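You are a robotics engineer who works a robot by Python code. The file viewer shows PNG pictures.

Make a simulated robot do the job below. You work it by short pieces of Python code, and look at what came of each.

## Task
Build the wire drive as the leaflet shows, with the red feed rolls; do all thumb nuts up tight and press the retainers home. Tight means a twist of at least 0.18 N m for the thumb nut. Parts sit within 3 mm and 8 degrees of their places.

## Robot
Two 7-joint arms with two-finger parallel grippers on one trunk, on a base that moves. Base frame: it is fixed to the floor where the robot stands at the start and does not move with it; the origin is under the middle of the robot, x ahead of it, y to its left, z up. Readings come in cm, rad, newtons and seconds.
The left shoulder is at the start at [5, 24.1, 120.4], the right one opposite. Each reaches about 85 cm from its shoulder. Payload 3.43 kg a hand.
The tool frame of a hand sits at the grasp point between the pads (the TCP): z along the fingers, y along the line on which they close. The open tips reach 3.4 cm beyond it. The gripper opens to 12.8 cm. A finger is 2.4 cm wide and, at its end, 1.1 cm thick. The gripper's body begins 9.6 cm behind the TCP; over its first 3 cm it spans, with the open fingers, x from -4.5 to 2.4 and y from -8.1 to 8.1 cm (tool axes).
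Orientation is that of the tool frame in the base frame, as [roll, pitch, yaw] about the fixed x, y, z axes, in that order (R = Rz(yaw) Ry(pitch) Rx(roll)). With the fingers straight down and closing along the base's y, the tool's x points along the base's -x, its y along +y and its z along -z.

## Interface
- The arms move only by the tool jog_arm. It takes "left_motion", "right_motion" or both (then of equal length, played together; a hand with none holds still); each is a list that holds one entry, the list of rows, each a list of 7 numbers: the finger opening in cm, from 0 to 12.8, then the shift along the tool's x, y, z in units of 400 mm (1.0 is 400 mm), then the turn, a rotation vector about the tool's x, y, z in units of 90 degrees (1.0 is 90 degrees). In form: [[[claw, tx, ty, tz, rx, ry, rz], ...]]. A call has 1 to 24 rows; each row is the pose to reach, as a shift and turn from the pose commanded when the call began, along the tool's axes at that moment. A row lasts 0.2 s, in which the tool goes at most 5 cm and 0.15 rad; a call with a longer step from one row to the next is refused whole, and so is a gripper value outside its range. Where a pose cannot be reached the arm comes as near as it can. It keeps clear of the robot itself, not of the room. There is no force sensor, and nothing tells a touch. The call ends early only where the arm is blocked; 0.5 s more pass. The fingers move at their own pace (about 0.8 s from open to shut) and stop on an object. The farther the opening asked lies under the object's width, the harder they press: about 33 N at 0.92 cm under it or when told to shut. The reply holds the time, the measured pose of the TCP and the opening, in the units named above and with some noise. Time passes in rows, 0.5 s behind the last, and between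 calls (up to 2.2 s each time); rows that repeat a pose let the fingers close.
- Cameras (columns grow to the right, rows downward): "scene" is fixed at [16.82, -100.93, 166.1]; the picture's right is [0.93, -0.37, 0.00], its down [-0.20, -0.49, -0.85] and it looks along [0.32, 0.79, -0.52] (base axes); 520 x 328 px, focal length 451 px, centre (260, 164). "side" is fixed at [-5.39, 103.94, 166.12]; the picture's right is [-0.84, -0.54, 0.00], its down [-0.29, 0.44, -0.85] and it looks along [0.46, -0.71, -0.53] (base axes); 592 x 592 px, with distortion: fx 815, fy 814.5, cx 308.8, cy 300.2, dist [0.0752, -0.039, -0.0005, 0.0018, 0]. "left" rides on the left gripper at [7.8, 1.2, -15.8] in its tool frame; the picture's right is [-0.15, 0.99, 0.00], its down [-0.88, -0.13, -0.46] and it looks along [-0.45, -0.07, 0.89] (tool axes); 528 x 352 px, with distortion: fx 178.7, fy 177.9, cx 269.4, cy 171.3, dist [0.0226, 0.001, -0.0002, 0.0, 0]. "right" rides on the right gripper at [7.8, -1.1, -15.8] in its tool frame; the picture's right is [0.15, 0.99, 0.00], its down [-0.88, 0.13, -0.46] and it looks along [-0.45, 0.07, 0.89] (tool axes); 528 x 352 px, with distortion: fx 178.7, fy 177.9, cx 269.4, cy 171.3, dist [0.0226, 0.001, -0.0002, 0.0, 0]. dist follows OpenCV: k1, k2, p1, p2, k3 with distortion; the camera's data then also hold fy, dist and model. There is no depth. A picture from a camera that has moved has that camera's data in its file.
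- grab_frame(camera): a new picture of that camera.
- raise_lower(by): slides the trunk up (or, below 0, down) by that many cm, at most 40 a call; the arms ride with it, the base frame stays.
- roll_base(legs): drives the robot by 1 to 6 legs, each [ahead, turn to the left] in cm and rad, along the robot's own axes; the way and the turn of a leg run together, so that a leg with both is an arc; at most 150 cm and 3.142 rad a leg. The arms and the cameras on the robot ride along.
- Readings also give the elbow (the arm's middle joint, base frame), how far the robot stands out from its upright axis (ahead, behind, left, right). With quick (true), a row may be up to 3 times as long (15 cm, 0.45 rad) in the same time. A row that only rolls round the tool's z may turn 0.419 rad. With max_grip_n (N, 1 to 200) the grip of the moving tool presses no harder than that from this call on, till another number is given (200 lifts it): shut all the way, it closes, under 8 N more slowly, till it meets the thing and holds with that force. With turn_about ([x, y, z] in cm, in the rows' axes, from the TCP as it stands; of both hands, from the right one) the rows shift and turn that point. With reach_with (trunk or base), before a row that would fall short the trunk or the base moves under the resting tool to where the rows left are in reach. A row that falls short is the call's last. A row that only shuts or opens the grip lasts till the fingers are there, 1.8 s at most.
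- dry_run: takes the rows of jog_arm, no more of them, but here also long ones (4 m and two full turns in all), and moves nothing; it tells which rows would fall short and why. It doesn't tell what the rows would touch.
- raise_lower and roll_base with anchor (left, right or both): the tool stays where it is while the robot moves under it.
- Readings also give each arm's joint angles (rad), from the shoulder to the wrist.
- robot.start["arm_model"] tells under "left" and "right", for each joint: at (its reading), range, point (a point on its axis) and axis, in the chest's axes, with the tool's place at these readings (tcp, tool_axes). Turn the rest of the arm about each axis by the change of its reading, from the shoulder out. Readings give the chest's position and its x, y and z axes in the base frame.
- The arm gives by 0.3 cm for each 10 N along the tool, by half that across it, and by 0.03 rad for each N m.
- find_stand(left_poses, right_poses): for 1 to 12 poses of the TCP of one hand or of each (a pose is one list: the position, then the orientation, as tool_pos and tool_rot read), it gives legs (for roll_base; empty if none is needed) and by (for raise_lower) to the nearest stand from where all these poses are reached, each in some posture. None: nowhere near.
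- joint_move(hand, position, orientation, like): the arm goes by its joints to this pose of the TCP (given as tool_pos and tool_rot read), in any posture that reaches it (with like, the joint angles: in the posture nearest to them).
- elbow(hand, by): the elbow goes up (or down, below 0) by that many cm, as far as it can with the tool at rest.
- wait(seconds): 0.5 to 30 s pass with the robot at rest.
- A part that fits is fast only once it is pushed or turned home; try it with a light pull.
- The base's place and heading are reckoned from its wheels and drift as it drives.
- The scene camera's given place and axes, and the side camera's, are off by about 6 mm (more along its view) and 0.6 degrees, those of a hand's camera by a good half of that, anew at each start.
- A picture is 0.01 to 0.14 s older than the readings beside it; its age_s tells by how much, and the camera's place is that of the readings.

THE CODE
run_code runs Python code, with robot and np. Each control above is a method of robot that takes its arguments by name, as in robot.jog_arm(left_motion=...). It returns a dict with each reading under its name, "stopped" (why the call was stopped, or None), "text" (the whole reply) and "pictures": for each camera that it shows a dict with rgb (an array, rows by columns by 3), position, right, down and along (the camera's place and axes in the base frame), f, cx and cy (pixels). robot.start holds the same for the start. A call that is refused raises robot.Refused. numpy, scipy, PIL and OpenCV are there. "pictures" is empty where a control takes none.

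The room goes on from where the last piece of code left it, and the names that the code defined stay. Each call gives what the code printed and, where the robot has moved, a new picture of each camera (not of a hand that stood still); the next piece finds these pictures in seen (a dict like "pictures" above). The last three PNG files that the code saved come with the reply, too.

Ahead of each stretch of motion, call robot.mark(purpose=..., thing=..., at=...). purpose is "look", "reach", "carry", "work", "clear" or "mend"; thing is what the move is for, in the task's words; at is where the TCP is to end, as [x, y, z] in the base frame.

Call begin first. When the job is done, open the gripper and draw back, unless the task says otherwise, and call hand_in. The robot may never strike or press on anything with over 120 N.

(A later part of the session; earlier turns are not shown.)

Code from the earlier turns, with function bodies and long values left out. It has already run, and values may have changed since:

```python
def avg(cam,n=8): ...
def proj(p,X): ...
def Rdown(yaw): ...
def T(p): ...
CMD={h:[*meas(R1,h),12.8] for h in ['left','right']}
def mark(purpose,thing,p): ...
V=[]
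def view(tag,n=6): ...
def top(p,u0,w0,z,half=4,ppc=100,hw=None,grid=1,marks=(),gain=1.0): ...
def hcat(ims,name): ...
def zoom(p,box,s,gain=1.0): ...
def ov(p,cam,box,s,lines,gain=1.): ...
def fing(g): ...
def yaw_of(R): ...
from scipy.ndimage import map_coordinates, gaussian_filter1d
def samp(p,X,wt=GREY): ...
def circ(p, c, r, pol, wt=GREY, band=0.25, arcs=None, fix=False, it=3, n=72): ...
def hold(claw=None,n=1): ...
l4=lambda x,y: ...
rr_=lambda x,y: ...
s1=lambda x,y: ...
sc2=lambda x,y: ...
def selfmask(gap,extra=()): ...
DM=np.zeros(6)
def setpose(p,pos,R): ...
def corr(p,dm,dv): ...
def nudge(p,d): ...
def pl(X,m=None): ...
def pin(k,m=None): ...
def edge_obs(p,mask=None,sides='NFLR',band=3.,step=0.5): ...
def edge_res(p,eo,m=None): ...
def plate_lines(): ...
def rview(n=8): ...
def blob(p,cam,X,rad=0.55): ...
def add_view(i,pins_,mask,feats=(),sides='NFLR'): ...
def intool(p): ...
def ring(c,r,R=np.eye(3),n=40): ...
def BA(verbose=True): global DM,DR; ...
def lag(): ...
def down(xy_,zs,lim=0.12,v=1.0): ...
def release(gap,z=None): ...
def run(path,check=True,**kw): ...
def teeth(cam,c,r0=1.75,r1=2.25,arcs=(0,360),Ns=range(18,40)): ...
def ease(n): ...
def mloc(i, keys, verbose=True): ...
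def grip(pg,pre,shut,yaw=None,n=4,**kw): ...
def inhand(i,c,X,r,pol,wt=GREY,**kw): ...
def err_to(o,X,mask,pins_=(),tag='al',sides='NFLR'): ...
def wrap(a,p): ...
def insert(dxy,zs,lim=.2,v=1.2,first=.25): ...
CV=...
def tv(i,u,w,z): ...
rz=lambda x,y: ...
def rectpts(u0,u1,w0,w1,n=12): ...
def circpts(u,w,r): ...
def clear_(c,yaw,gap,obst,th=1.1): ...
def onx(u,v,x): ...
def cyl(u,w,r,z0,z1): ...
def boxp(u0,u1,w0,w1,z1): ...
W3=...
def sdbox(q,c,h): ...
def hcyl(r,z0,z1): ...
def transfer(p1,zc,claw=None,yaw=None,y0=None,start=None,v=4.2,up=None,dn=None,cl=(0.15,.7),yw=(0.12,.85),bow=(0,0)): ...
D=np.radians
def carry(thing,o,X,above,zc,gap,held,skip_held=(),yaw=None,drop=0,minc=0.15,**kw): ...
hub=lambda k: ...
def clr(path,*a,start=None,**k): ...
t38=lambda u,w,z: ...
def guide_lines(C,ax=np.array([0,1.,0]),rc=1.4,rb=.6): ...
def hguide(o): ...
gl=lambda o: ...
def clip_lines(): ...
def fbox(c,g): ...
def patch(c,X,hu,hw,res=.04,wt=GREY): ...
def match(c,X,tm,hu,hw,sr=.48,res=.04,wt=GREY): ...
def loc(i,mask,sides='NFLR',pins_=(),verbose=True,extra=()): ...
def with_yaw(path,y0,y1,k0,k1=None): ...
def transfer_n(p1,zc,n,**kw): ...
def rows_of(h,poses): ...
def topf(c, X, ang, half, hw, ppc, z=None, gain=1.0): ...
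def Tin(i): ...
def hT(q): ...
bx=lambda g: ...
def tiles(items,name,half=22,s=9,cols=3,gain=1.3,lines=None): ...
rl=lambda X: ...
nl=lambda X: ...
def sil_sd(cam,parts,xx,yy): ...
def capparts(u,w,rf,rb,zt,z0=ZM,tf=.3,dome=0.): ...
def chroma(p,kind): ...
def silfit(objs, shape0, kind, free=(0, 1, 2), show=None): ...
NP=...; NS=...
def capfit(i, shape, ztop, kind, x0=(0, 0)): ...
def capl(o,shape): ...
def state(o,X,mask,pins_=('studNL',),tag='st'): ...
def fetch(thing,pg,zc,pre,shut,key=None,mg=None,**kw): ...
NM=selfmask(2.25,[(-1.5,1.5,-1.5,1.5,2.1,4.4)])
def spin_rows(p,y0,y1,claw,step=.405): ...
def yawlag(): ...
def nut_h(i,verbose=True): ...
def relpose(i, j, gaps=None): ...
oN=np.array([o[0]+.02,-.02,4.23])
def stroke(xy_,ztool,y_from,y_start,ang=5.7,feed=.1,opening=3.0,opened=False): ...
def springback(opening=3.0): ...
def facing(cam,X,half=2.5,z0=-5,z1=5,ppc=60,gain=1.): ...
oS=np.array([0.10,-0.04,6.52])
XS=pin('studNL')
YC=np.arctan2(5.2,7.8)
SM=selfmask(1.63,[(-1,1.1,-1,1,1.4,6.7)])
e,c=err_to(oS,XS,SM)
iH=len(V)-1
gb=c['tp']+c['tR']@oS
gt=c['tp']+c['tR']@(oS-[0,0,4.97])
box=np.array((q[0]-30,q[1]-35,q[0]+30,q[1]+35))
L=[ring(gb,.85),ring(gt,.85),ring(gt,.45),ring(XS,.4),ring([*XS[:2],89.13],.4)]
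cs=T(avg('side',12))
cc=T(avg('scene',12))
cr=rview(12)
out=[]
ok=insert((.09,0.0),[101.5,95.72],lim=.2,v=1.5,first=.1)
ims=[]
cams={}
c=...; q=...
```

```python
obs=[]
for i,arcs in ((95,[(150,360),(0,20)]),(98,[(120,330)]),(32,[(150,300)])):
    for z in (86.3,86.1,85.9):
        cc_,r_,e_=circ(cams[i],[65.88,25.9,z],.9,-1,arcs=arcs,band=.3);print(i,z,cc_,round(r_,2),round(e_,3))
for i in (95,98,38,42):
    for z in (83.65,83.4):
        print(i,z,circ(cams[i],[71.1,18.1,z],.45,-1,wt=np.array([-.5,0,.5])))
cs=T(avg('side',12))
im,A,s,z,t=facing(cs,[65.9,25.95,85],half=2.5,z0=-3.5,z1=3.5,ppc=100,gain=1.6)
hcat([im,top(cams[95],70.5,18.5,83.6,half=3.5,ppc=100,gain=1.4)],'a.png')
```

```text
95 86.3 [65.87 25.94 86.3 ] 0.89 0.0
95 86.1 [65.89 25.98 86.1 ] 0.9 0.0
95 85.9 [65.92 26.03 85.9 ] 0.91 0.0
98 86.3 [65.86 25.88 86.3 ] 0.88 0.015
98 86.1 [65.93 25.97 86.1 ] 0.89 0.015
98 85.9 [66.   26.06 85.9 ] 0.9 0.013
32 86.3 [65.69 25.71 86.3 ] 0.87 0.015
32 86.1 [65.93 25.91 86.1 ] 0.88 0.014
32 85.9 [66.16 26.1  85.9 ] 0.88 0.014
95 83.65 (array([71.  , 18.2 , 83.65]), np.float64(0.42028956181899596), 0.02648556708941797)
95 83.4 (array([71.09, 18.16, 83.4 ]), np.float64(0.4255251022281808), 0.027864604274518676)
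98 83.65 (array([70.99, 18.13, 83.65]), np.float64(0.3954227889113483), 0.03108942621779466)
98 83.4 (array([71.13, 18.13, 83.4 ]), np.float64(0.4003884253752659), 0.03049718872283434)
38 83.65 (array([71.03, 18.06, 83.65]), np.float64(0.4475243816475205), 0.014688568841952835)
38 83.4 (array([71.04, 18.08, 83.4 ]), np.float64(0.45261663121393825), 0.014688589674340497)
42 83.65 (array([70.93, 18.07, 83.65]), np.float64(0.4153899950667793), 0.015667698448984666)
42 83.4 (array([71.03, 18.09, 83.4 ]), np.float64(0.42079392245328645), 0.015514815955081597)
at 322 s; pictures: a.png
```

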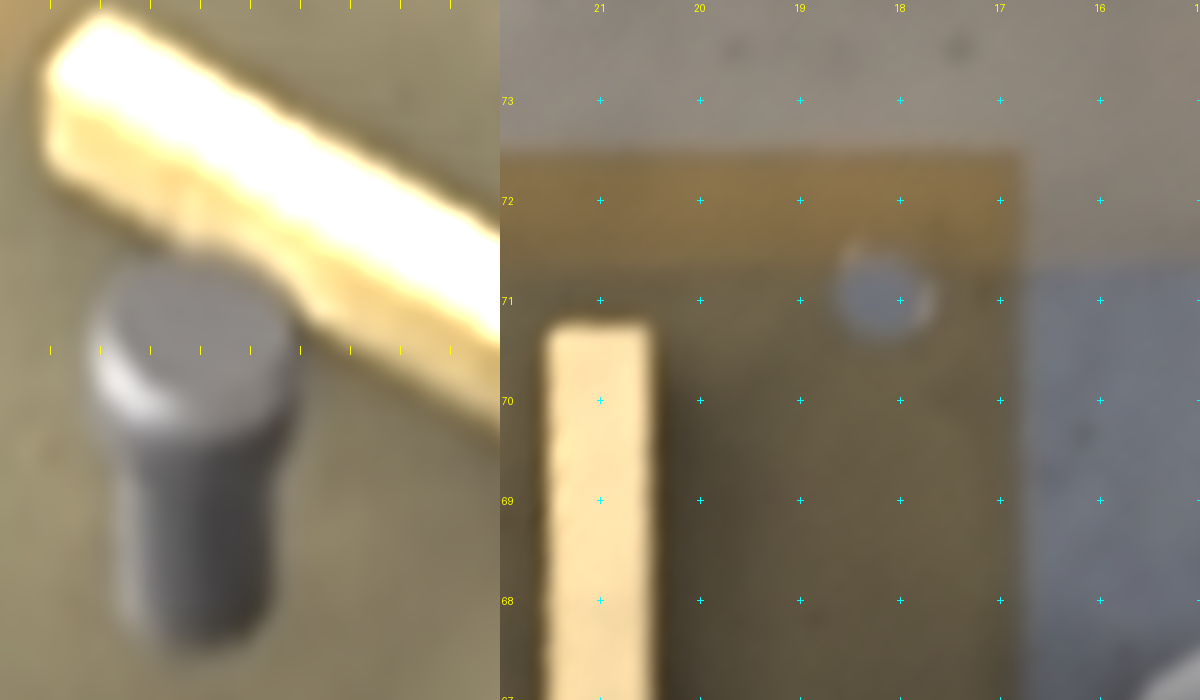

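```python
mark('clear','spacer',[52.39,-18.06,100.5])
run(release(2.8),check=False)
W3['spNL']=cyl(*XS[:2],.87,89.13,94.1)
pg=np.array([65.88,25.98,87.55])
path=transfer(pg,100.5,claw=3.6,v=4.0,up=3.6,dn=3.);print(len(path),clr(path,skip=['knob']))
assert clr(path,skip=['knob'])[0][1]>.2
mark('reach','cover',pg);run(path);view('preCov',10);iP=len(V)-1
c=corr(V[iP],DM,np.zeros(6));CV[iP]=c
print(circ(c,[65.9,25.93,86.12],.9,-1),c['tp'])
hcat([zoom(V[iP],(150,90,390,210),5,1.3)],'a.png')
```

```text
21 [('spNL', 0.53), ('studNL', 0.96), ('rollNL', 1.38)]
V102 preCov cmd [65.88 25.98 87.55] cam-cmd [-0.11 -0.05 -0.02] tcp-cmd [-0.08  0.11 -0.19] rot mrad [ 0.49  0.11 -0.26] gap 3.54 q [1.426, 0.916, -1.618, 0.902, 1.602, -1.389, 0.511]
(array([65.83, 25.99, 86.12]), np.float64(0.8725553097441996), 0.013965760876024884) [65.77 25.93 87.53]
at 328 s; pictures: scene, left, side, a.png
```

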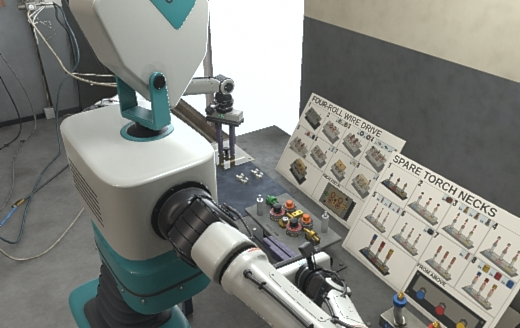

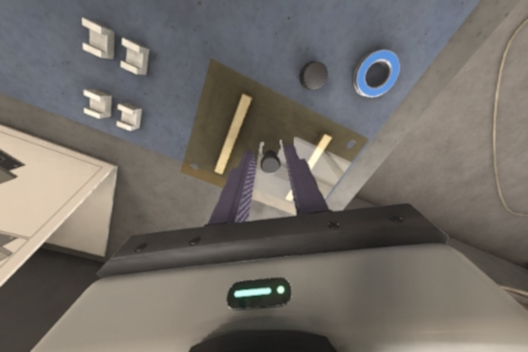

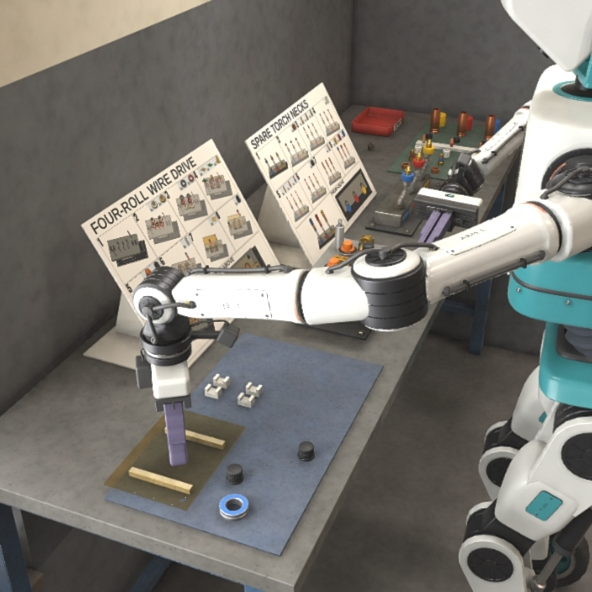

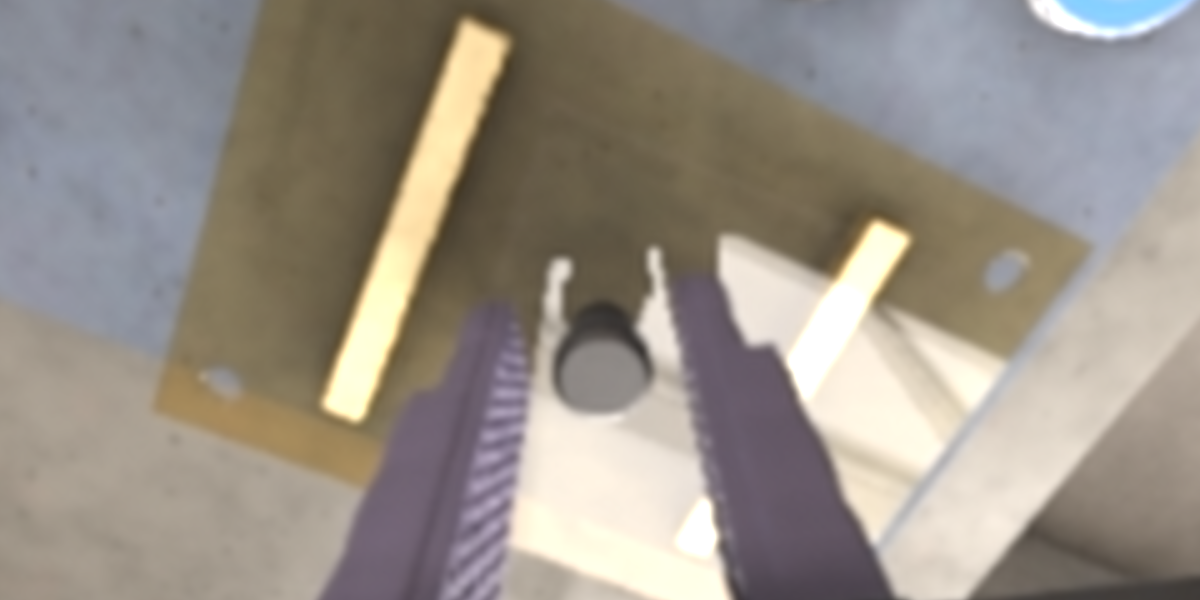

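```python
run([(pg,CMD['left'][1],0.)],check=False);W3.pop('knob');view('grip cover',12);iG=len(V)-1
BW=np.array([-.5,0,.5])
def holes(i,zt,guess=((0,9.37),(0,-9.37)),wt=BW,pol=-1,r=.44,fix=False):
    c=corr(V[i],DM,np.zeros(6));out=[]
    for g in guess:
        X=c['tp']+c['tR']@np.array([g[0],g[1],zt]);Y,r_,e_=circ(c,X,r,pol,wt=wt,fix=fix);o=c['tR'].T@(Y-c['tp']);out.append(o);print('  hole',i,Y,o,round(r_,2),round(e_,3))
    return np.array(out)
for zt in (3.9,4.05,4.2):
    h=holes(iP,zt);print(np.linalg.norm(h[0]-h[1]),h.mean(0));h=holes(iG,zt);print(np.linalg.norm(h[0]-h[1]),h.mean(0))
c=corr(V[iG],DM,np.zeros(6));k_=circ(c,[65.85,25.95,86.12],.88,-1);print(k_,c['tR'].T@(k_[0]-c['tp']))
hcat([top(c,60.7,33.7,83.5,half=2.5,ppc=120,gain=1.4),top(c,71.1,18.1,83.5,half=2.5,ppc=120,gain=1.4)],'a.png')
```

```text
V103 grip cover cmd [65.88 25.98 87.55] cam-cmd [-0.1  -0.06 -0.03] tcp-cmd [-0.07  0.1  -0.2 ] rot mrad [-0.27 -0.39 -0.33] gap 2.1 q [1.426, 0.918, -1.618, 0.902, 1.604, -1.388, 0.511]
  hole 102 [60.61 33.68 83.64] [0.   9.31 3.9 ] 0.41 0.028
  hole 102 [70.91 18.24 83.63] [-0.01 -9.25  3.9 ] 0.39 0.029
18.55905949621013 [-0.01  0.03  3.9 ]
  hole 103 [60.64 33.62 83.62] [0.01 9.26 3.9 ] 0.41 0.017
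  hole 103 [70.93 18.16 83.63] [ 0.01 -9.31  3.9 ] 0.39 0.022
18.570927493304392 [ 0.01 -0.02  3.9 ]
  hole 102 [60.62 33.76 83.49] [-0.06  9.37  4.05] 0.41 0.028
  hole 102 [71.   18.21 83.48] [-0.07 -9.33  4.05] 0.39 0.03
18.700778975028975 [-0.07  0.02  4.05]
  hole 103 [60.65 33.7  83.47] [-0.05  9.33  4.05] 0.41 0.016
  hole 103 [71.03 18.13 83.48] [-0.05 -9.39  4.05] 0.39 0.023
18.712194039076174 [-0.05 -0.03  4.05]
  hole 102 [60.64 33.85 83.34] [-0.12  9.44  4.2 ] 0.42 0.029
  hole 102 [71.1  18.18 83.33] [-0.13 -9.41  4.2 ] 0.39 0.03
18.842434186544754 [-0.13  0.01  4.2 ]
  hole 103 [60.67 33.79 83.32] [-0.11  9.39  4.2 ] 0.41 0.022
  hole 103 [71.12 18.1  83.33] [-0.11 -9.47  4.2 ] 0.39 0.027
18.852387495405956 [-0.11 -0.04  4.2 ]
(array([65.87, 25.92, 86.12]), np.float64(0.8751041955722639), 0.01482787085942762) [-0.08 -0.05  1.4 ]
at 329 s; pictures: scene, left, side, a.png
```

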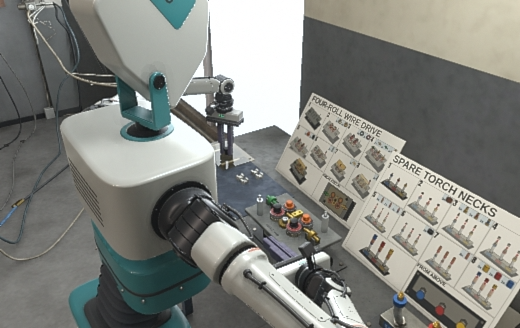

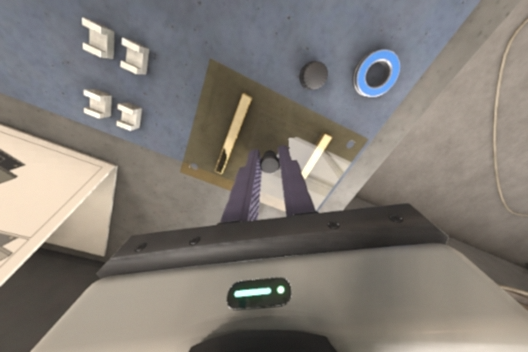

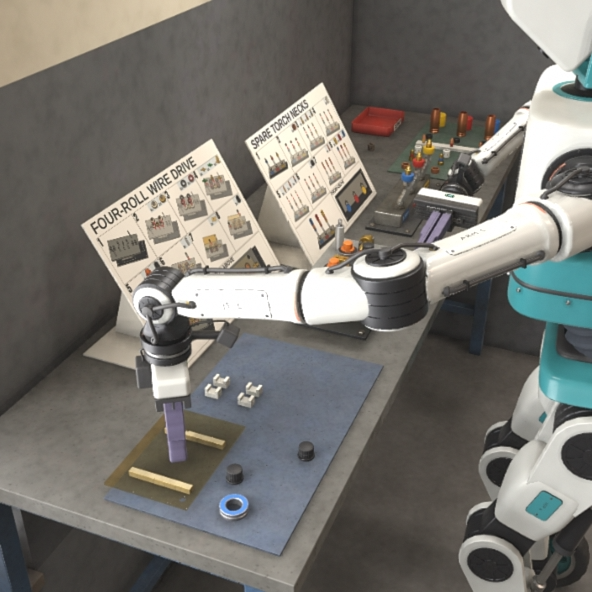

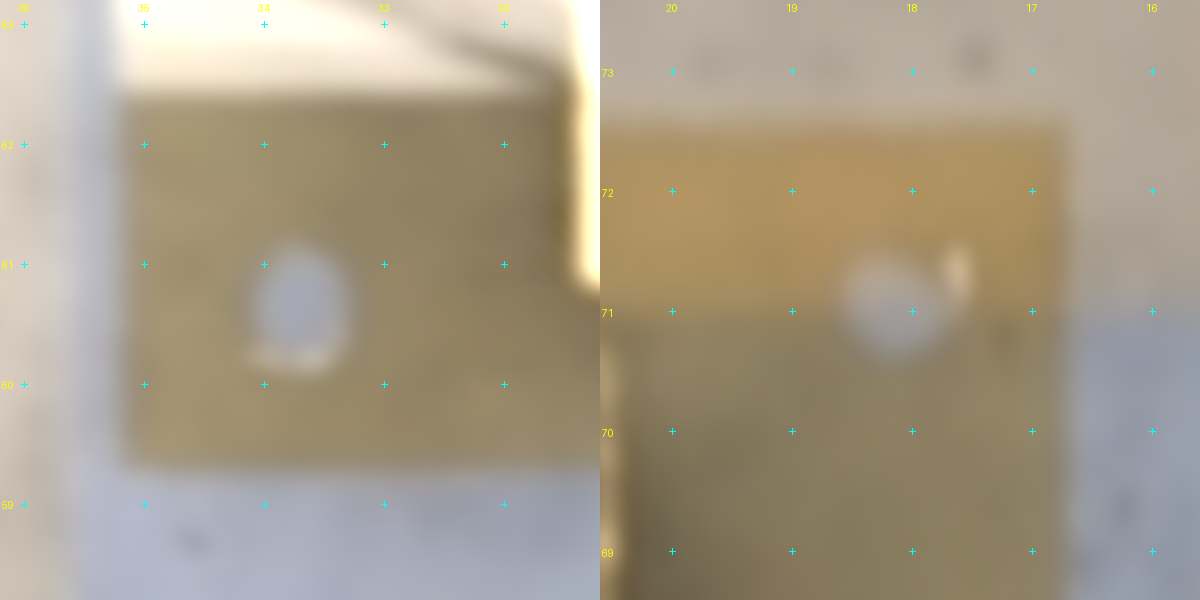

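```python
oC=np.array([-.07,-.03,4.27]);XC=(pin('studNL')+pin('studFR'))/2
Rc=Rdown(YC)
def heldcov(q):
    P=(q-[-.07,-.03,0])@Rc.T
    return sdbox(np.c_[P[:,:2],q[:,2]],[0,0,4.1],[6.7,9.3,.2])
BIAS=np.array([.12,.05,0])
carry('cover',oC,XC,0.5,101.6,2.1,heldcov,drop=1.5,up=4.,dn=.3,v=3.4)
view('covHover',14);iH=len(V)-1
hcat([zoom(V[iH],(150,40,390,210),5,1.3)],'a.png')
```

```text
rows 27 clear [('studNL', 0.47), ('studFR', 0.47), ('nut4', 1.48)]
V104 covHover cmd [ 57.34 -25.97 100.38] cam-cmd [-0.09  0.04  0.1 ] tcp-cmd [-0.01  0.15 -0.04] rot mrad [-2.04 -0.31 -0.99] gap 2.1 q [1.679, 0.182, -1.562, 1.567, 1.676, -1.599, 1.915]
at 335 s; pictures: scene, left, side, a.png
```

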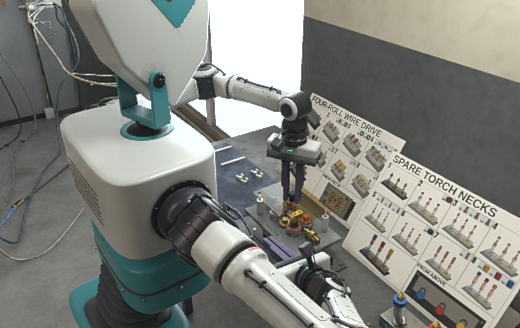

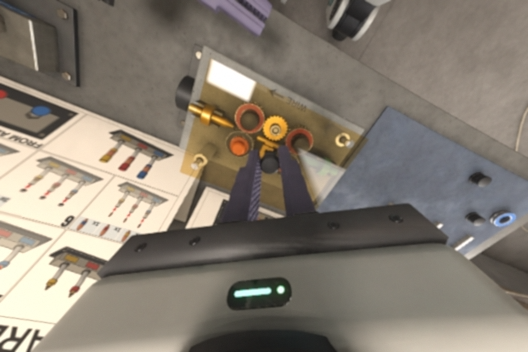

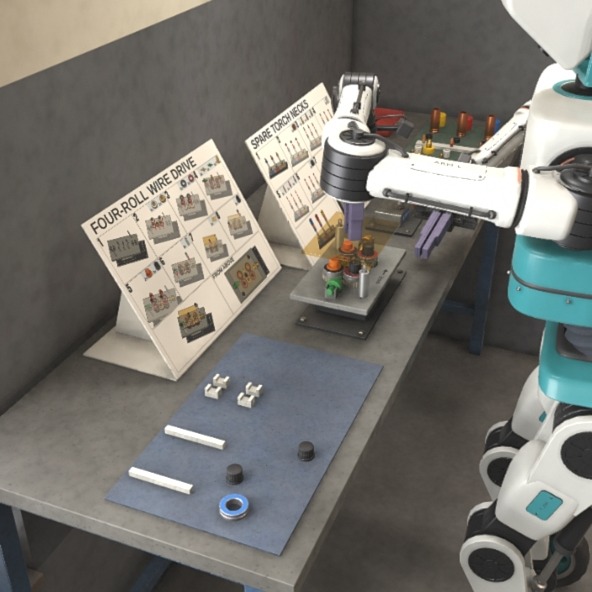

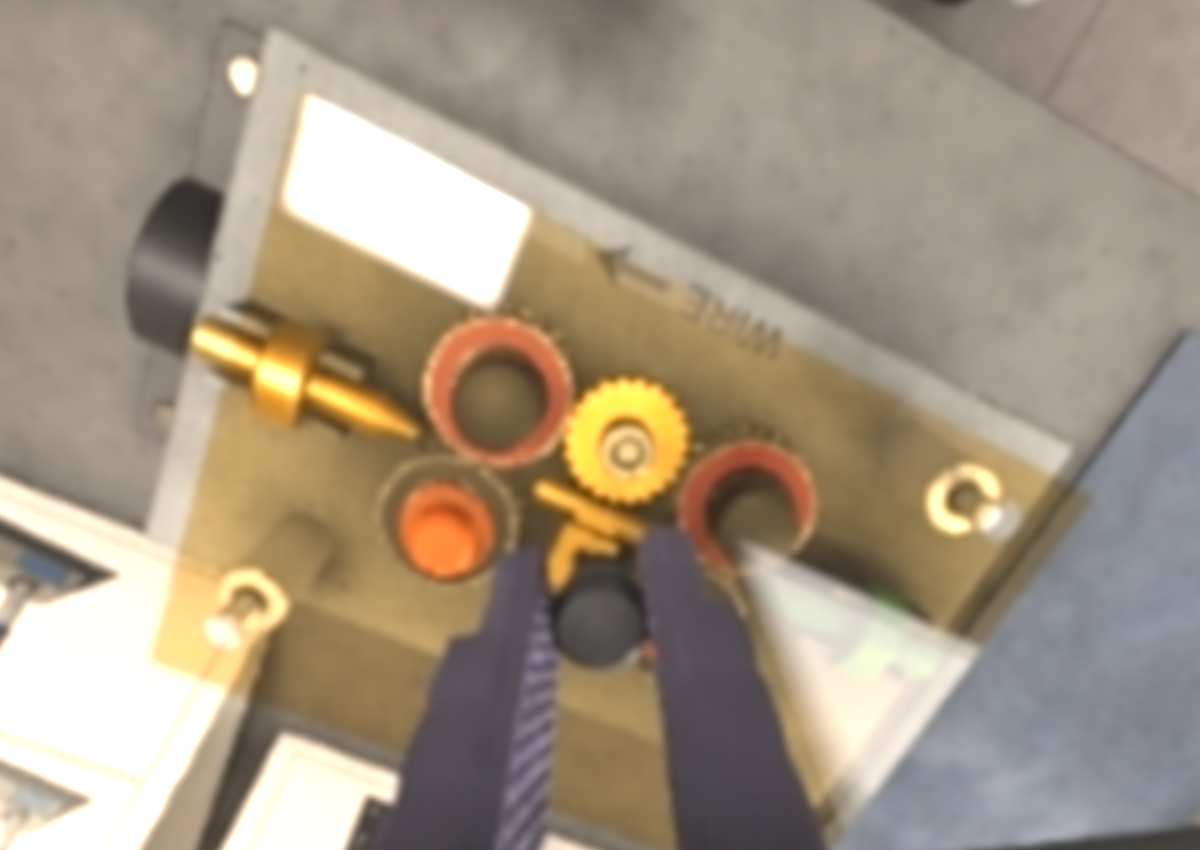

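```python
CMk=selfmask(2.1,[(-1.2,1.2,-1.2,1.2,1.3,4)])
c=loc(iH,CMk,sides='NR');c2=loc(iH,CMk,sides='NRL');CV[iH]=c
for cx in (c,c2):
    H=[cx['tp']+cx['tR']@np.array(h) for h in ((-.07,9.35,4.09),(-.07,-9.41,4.09))]
    print('err NL',H[0]-pin('studNL'),'FR',H[1]-pin('studFR'))
    for k in ('studNL','studFR'):
        X=pin(k).copy();X[2]=94.1
        print(k,[ (np.round(y[0]-X,2),round(y[1],2),round(y[2],3)) for y in (circ(cx,X,.87,-1,arcs=[(60,300)] if k=='studFR' else [(100,370)]),)])
H=[c['tp']+c['tR']@np.array(h) for h in ((-.07,9.35,4.09),(-.07,-9.41,4.09))]
ims=[]
for k,h in zip(('studNL','studFR'),H):
    X=pin(k);q=np.round(proj(c,X)).astype(int).ravel();box=np.array((q[0]-17,q[1]-20,q[0]+17,q[1]+14))
    L=[ring(h,.5),ring(X,.38),ring([*X[:2],94.1],.86)]
    ims.append((ov(V[iH],c,box,20,L,1.1),zoom(V[iH],box,20,1.1)))
hcat(ims[0],'a.png');hcat(ims[1],'b.png')
# the cover's edges in the hand, before and now
def covedges(i):
    cc=corr(V[i],DM,np.zeros(6));res={}
    for nm,a,b,n in (('N',(-6.6,-6),(-6.6,-1),(-1,0)),('N2',(-6.6,3),(-6.6,8.5),(-1,0)),('R',(-5,-9.25),(-3.0,-9.25),(0,-1)),('R2',(1,-9.25),(5.5,-9.25),(0,-1)),('L',(-6,9.25),(-4,9.25),(0,1)),('F',(6.6,-8.8),(6.6,-6),(1,0))):
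        s=np.arange(-.6,.6,.01);t=np.linspace(0,1,25);P=np.array(a)[None,None]+t[:,None,None]*(np.array(b)-a)+s[None,:,None]*np.array(n)
        Q=np.concatenate([P,np.zeros(P.shape[:2]+(1,))],2)@Rc+[-.07,-.03,4.09]
        I=samp(cc,Q@cc['tR'].T+cc['tp'],BW).mean(0);g=gaussian_filter1d(I,4,order=1);res[nm]=round(s[g.argmax()],2)
    print(i,res)
covedges(iG);covedges(iH)
```

```text
loc 104 tool [ 57.34 -25.9  100.46] true-cmd [0.   0.07 0.08] rot [-2.44 -0.43 -0.34] n 74 rms 0.24 pts [(0.1, 0.0), (-0.0, -0.3)]
  loc 104 tool [ 57.34 -25.9  100.47] true-cmd [0.   0.07 0.1 ] rot [-2.25 -0.41 -0.33] n 92 rms 0.22 pts [(0.1, 0.0), (-0.0, -0.3)]
err NL [-0.12  0.01  0.74] FR [-0.11 -0.    0.78]
studNL [(array([0.01, 0.01, 0.  ]), np.float64(0.88), 0.017)]
studFR [(array([ 0.07, -0.01,  0.  ]), np.float64(0.88), 0.015)]
err NL [-0.12  0.01  0.76] FR [-0.11  0.    0.8 ]
studNL [(array([0.02, 0.01, 0.  ]), np.float64(0.88), 0.016)]
studFR [(array([ 0.08, -0.01,  0.  ]), np.float64(0.88), 0.019)]
103 {'N': np.float64(-0.04), 'N2': np.float64(-0.02), 'R': np.float64(-0.01), 'R2': np.float64(-0.02), 'L': np.float64(0.04), 'F': np.float64(0.15)}
104 {'N': np.float64(-0.01), 'N2': np.float64(-0.02), 'R': np.float64(0.0), 'R2': np.float64(-0.03), 'L': np.float64(0.07), 'F': np.float64(0.15)}
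at 335 s; pictures: a.png, b.png
```

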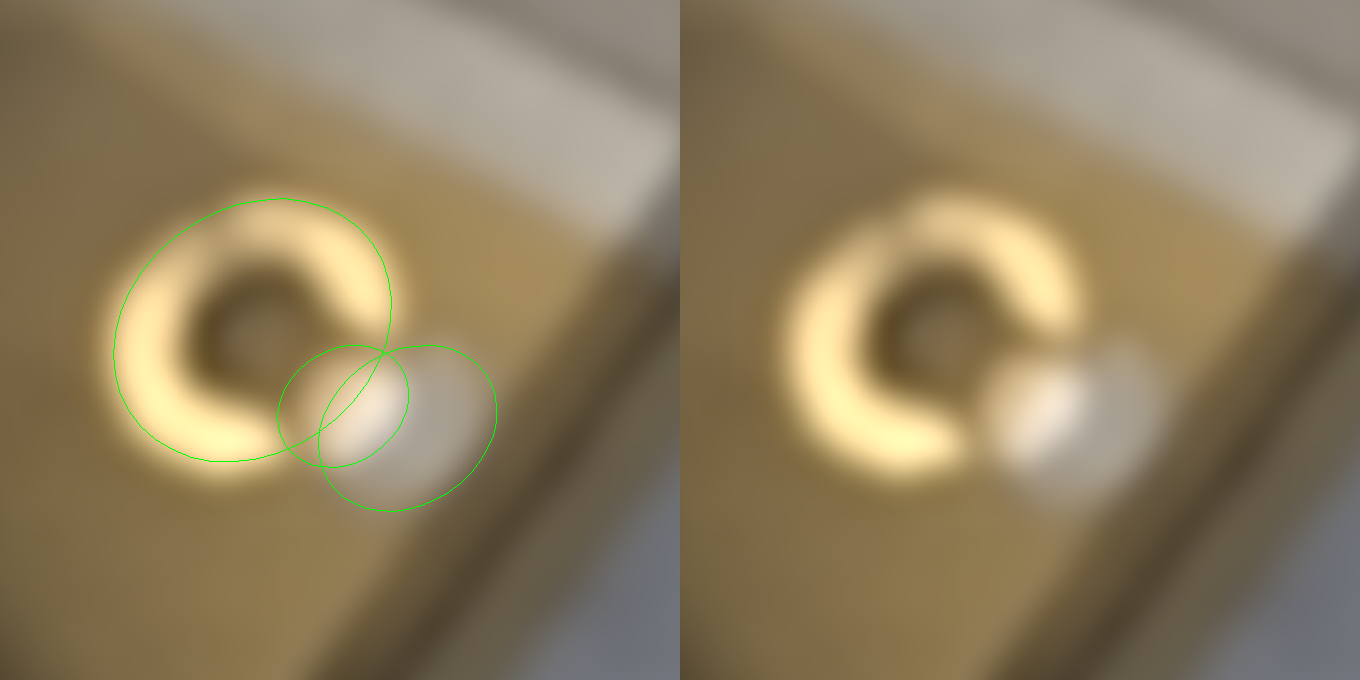

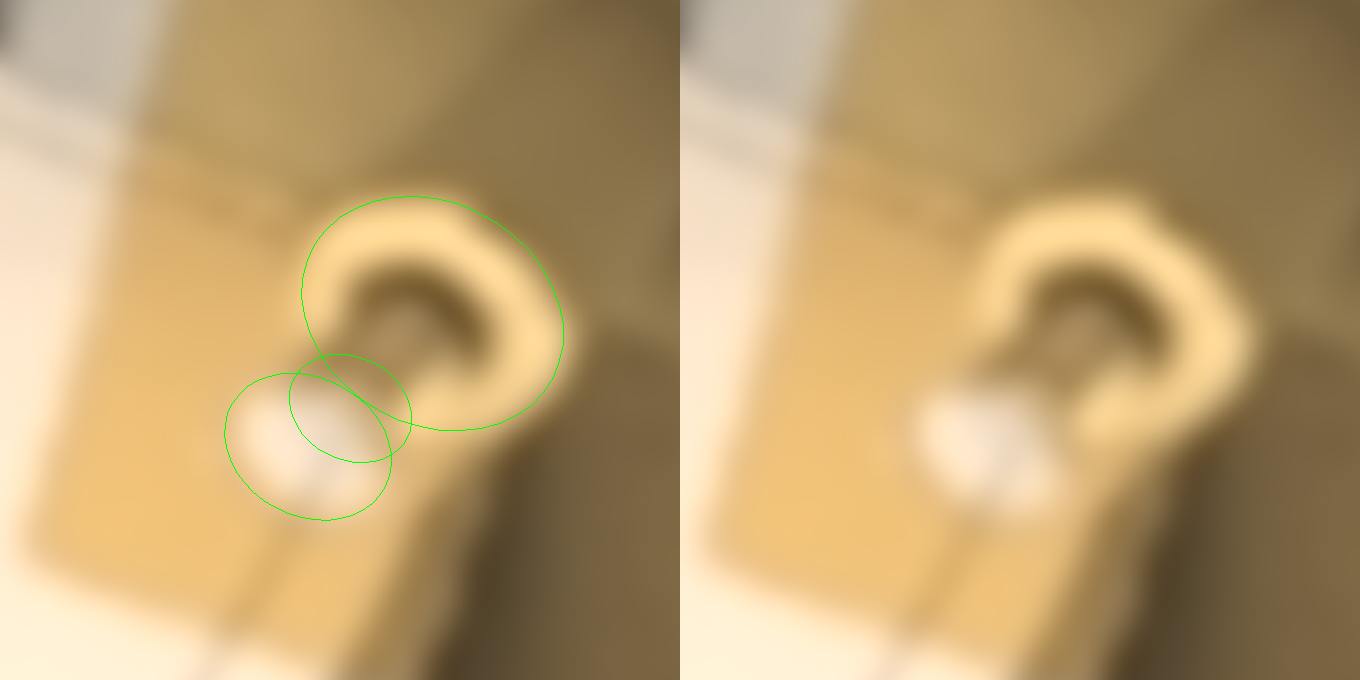

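```python
mark('carry','cover',[57.47,-25.97,98.3])
ok=insert((.135,0.0),[99.2],lim=.15,v=.5,first=.15)
view('covIn',10);i=len(V)-1;covedges(i);c=loc(i,CMk,sides='NRL');CV[i]=c
H=[c['tp']+c['tR']@np.array(h) for h in ((-.07,9.35,4.09),(-.07,-9.41,4.09))]
print('err NL',H[0]-pin('studNL'),'FR',H[1]-pin('studFR'))
cr=rview();hcat([zoom(cr,(250,50,500,230),4,1.2)],'a.png')
```

```text
cmd [ 57.48 -25.97  99.2 ] cam-cmd [ 0.05 -0.02 -0.03] tcp-cmd [-0.08  0.02  0.  ] rot [-1.03  0.69 -0.9 ] gap 2.1
V105 covIn cmd [ 57.48 -25.97  99.2 ] cam-cmd [ 0.05 -0.02 -0.03] tcp-cmd [-0.08  0.02  0.  ] rot mrad [-1.03  0.69 -0.9 ] gap 2.1 q [1.658, 0.182, -1.576, 1.566, 1.656, -1.581, 1.913]
105 {'N': np.float64(-0.02), 'N2': np.float64(-0.02), 'R': np.float64(0.0), 'R2': np.float64(-0.03), 'L': np.float64(-0.06), 'F': np.float64(0.14)}
  loc 105 tool [ 57.48 -25.95  99.24] true-cmd [0.   0.02 0.04] rot [-1.26  0.99 -0.11] n 91 rms 0.21 pts [(0.1, -0.0), (0.0, -0.3)]
err NL [ 0.01 -0.03 -0.46] FR [ 0.02 -0.04 -0.46]
at 336 s; pictures: scene, left, side, a.png
```

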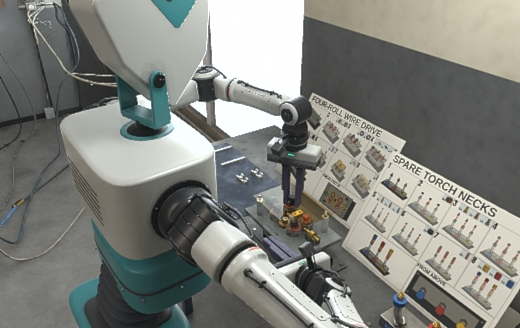

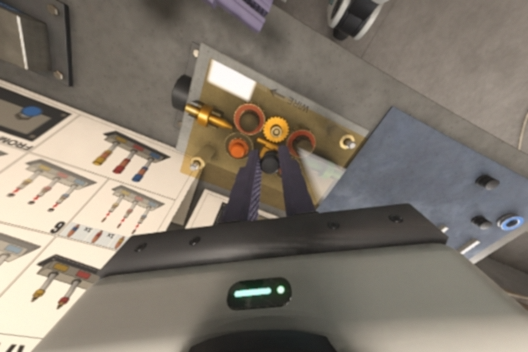

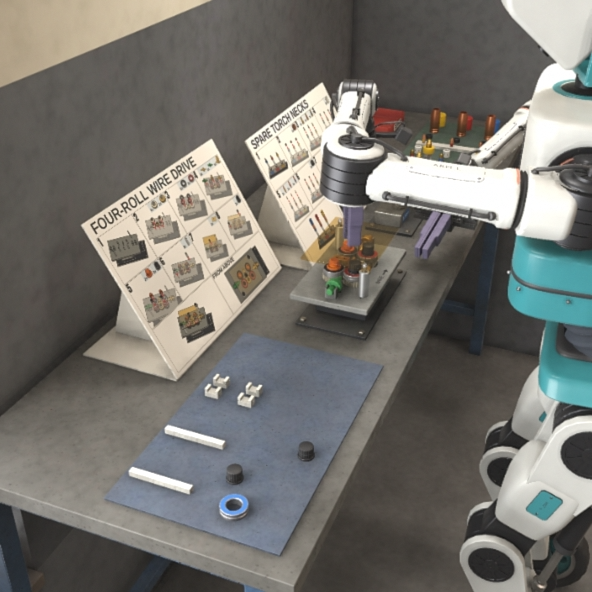

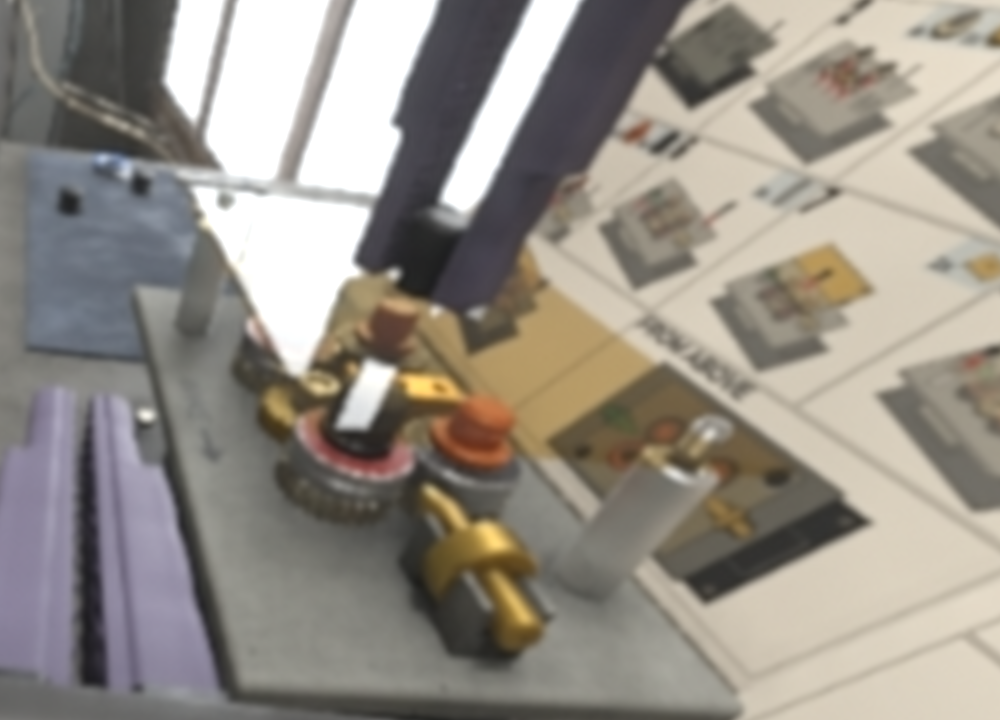

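```python
down([57.47,-25.94],[98.25],v=.5)
view('covSeat',10);i=len(V)-1;covedges(i);c=loc(i,CMk,sides='NRL');CV[i]=c
H=[c['tp']+c['tR']@np.array(h) for h in ((-.07,9.35,4.09),(-.07,-9.41,4.09))]
print('holes',H)
cr=rview(12)
im1=facing(cr,[62.75,-33.7,94.1],half=2.5,z0=-2.5,z1=2.5,ppc=120,gain=1.2)[0]
cs=T(avg('side',12))
im2=facing(cs,[52.34,-18.1,95.1],half=2.5,z0=-3,z1=2,ppc=120,gain=1.2)[0]
hcat([im1,im2],'a.png')
```

```text
cmd [ 57.47 -25.94  98.25] cam-cmd [0.01 0.08 0.32] tcp-cmd [-0.08  0.1   0.37] rot [-3.14 -0.89 -1.5 ] gap 2.1
contact at 98.25
V106 covSeat cmd [ 57.47 -25.94  98.25] cam-cmd [0.01 0.08 0.32] tcp-cmd [-0.08  0.1   0.37] rot mrad [-3.14 -0.89 -1.5 ] gap 2.1 q [1.646, 0.183, -1.583, 1.569, 1.642, -1.571, 1.913]
106 {'N': np.float64(-0.02), 'N2': np.float64(-0.01), 'R': np.float64(0.0), 'R2': np.float64(-0.03), 'L': np.float64(0.02), 'F': np.float64(0.15)}
  loc 106 tool [ 57.49 -25.87  98.47] true-cmd [0.02 0.07 0.22] rot [-4.37 -0.07 -1.09] n 99 rms 0.48 pts [(0.1, 0.0), (0.1, -0.3)]
holes [array([ 52.38, -18.06,  94.35]), array([ 62.76, -33.68,  94.42])]
at 337 s; pictures: scene, left, side, a.png
```

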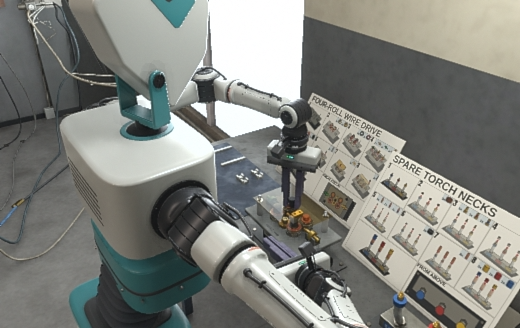

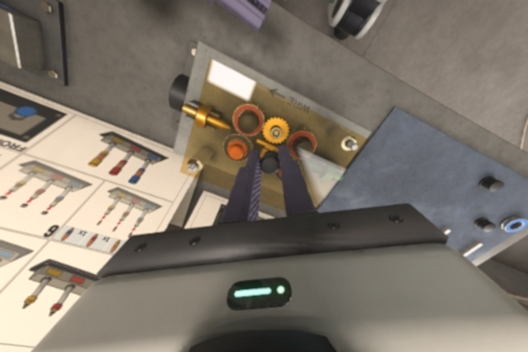

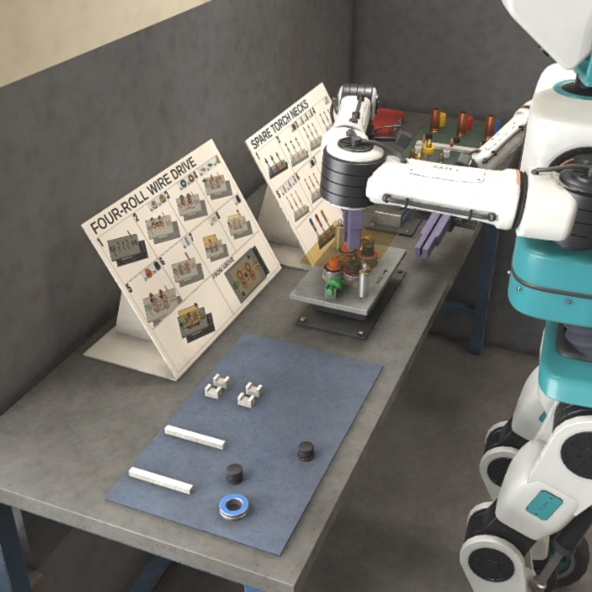

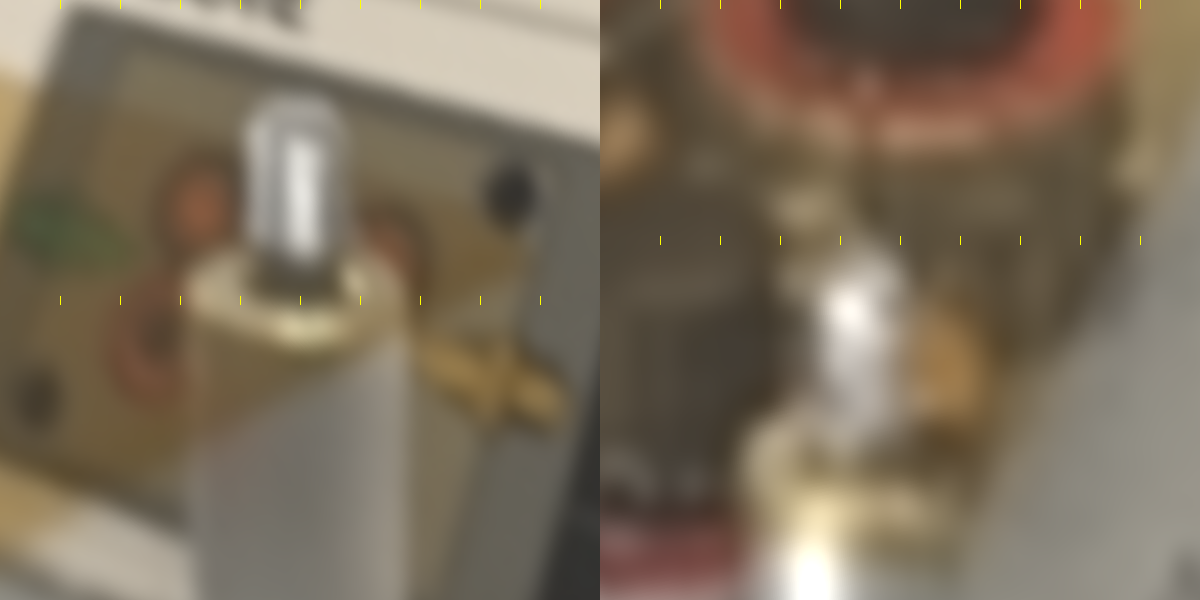

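```python
p0=CMD['left'][0].copy()
mark('clear','cover',[p0[0],p0[1],101.6])
run([(p0+[0,0,.22],CMD['left'][1],3.4)],check=False)
W3['knob']=cyl(57.55,-25.9,1.06,94.6,97.1);W3['cover']=np.array([[57.54+a,-25.9+b,94.6] for a in np.linspace(0,6.7,8).tolist()+np.linspace(-6.7,-.9,7).tolist() for b in np.linspace(0,9.3,10).tolist()+np.linspace(-9.3,-1,9).tolist()])
W3['stick1']=boxp(61,70.8,20.5,21.5,83.3);W3['stick2']=boxp(61,70.8,30.3,31.4,83.3)
pg=np.array([NP['n4'][0]+.04,NP['n4'][1],86.42])
path=transfer(pg,101.6,claw=3.4,yaw=D(84),v=4.0,up=2.4,dn=2.5);print(len(path),clr(path,skip=['nut4']))
assert clr(path,skip=['nut4'])[0][1]>.2
mark('reach','thumb nut',pg);run(path+[(pg,path[-1][1],0.)]);W3.pop('nut4');view('grip thumb nut',8);iN=len(V)-1
print(oN)
x=capfit(iN,NS,2.26,'n');print(x)
```

```text
23 [('knob', 0.42), ('cover', 0.92), ('nutNL', 1.96)]
V107 grip thumb nut cmd [56.57 26.18 86.42] cam-cmd [-0.08  0.12  0.15] tcp-cmd [-0.01  0.1  -0.02] rot mrad [-0.89  3.65  1.91] gap 2.2 q [1.438, 1.253, -1.698, 1.393, 1.578, -1.316, 1.55]
[-0.05 -0.02  4.23]
[-0.08 -0.02  2.26]
at 343 s; pictures: scene, left, side
```

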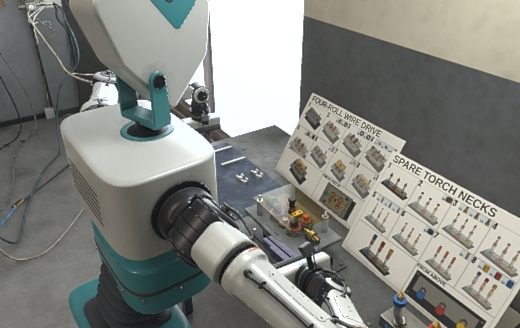

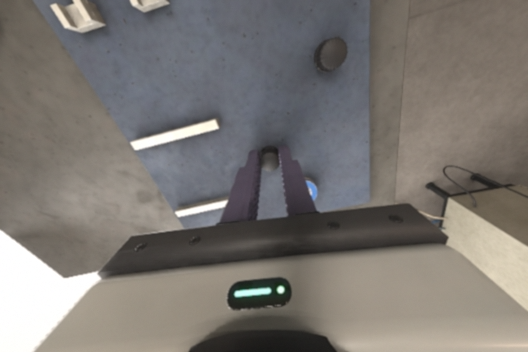

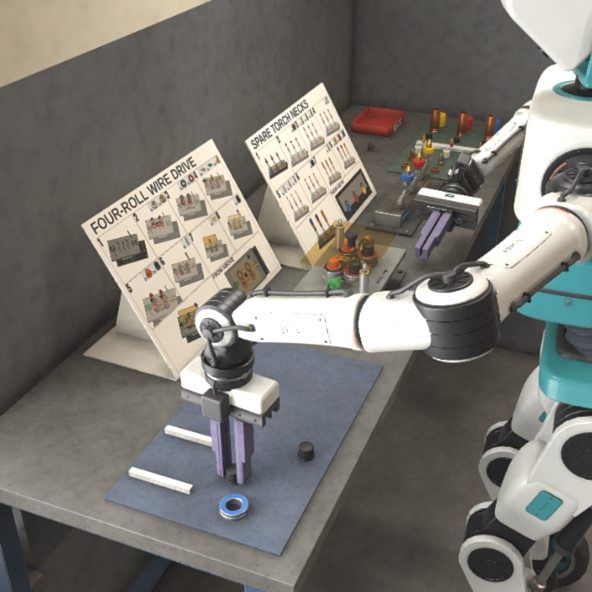

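```python
oN=np.array([-.09,-.02,4.27]);XS=pin('studFR')+[.02,0,0];BIAS=np.array([.2,.12,0]);YS=D(98)
tgt=XS-Rdown(YS)@oN+[0,0,.45]
path=transfer(tgt-BIAS,102.0,v=4.0,up=2.5,dn=.4);n=len(path);path=with_yaw(path,D(84),YS,n-6,n-1)
cl_=clr(path,2.2,hcyl(1.24,2.3,4.27));print(n,cl_);assert cl_[0][1]>.2
mark('carry','thumb nut',tgt-[0,0,1.4]);run(path)
e,c=err_to(oN,XS,NM,sides='NFR');iH=len(V)-1;CV[iH]=c
gb=c['tp']+c['tR']@oN
q=np.round(proj(c,XS)).astype(int).ravel();box=np.array((q[0]-30,q[1]-40,q[0]+30,q[1]+30))
L=[ring(gb,1.24),ring(XS,.4),ring([*XS[:2],89.13],.87),ring([*XS[:2],94.17],.87)]
hcat([ov(V[iH],c,box,10,L,1.3),zoom(V[iH],box,10,1.3)],'b.png')
cs=T(avg('side',12));cc=T(avg('scene',12));cr=rview(12)
out=[]
for cam in (cr,cs,cc):
    im,A,s,z,t=facing(cam,XS,gain=1.3,ppc=80);out.append(im);print(t,t@e)
hcat(out,'a.png')
```

```text
26 [('studFR', 0.45), ('cover', 1.46), ('knob', 1.77)]
V108 al cmd [ 62.54 -33.91 100.33] cam-cmd [-0.13  0.12  0.02] tcp-cmd [ 0.05  0.2  -0.04] rot mrad [-1.52  1.39 -2.67] gap 2.2 q [1.688, -0.145, -1.587, 1.051, 1.689, -1.602, 2.845]
  loc 108 tool [ 62.58 -33.78 100.16] true-cmd [ 0.04  0.13 -0.16] rot [-1.94  0.64 -1.98] n 70 rms 0.22 pts [(-0.1, -0.2), (-0.1, 0.0)]
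  part [ 62.58 -33.7   95.89] target [ 62.75 -33.7   95.61] err [-0.17  0.    0.29]
[ 0.62 -0.78  0.  ] -0.1066561902871062
[-0.94 -0.34  0.  ] 0.1560063297285674
[ 0.73 -0.69  0.  ] -0.12385040221979049
at 349 s; pictures: scene, left, side, b.png, a.png
```

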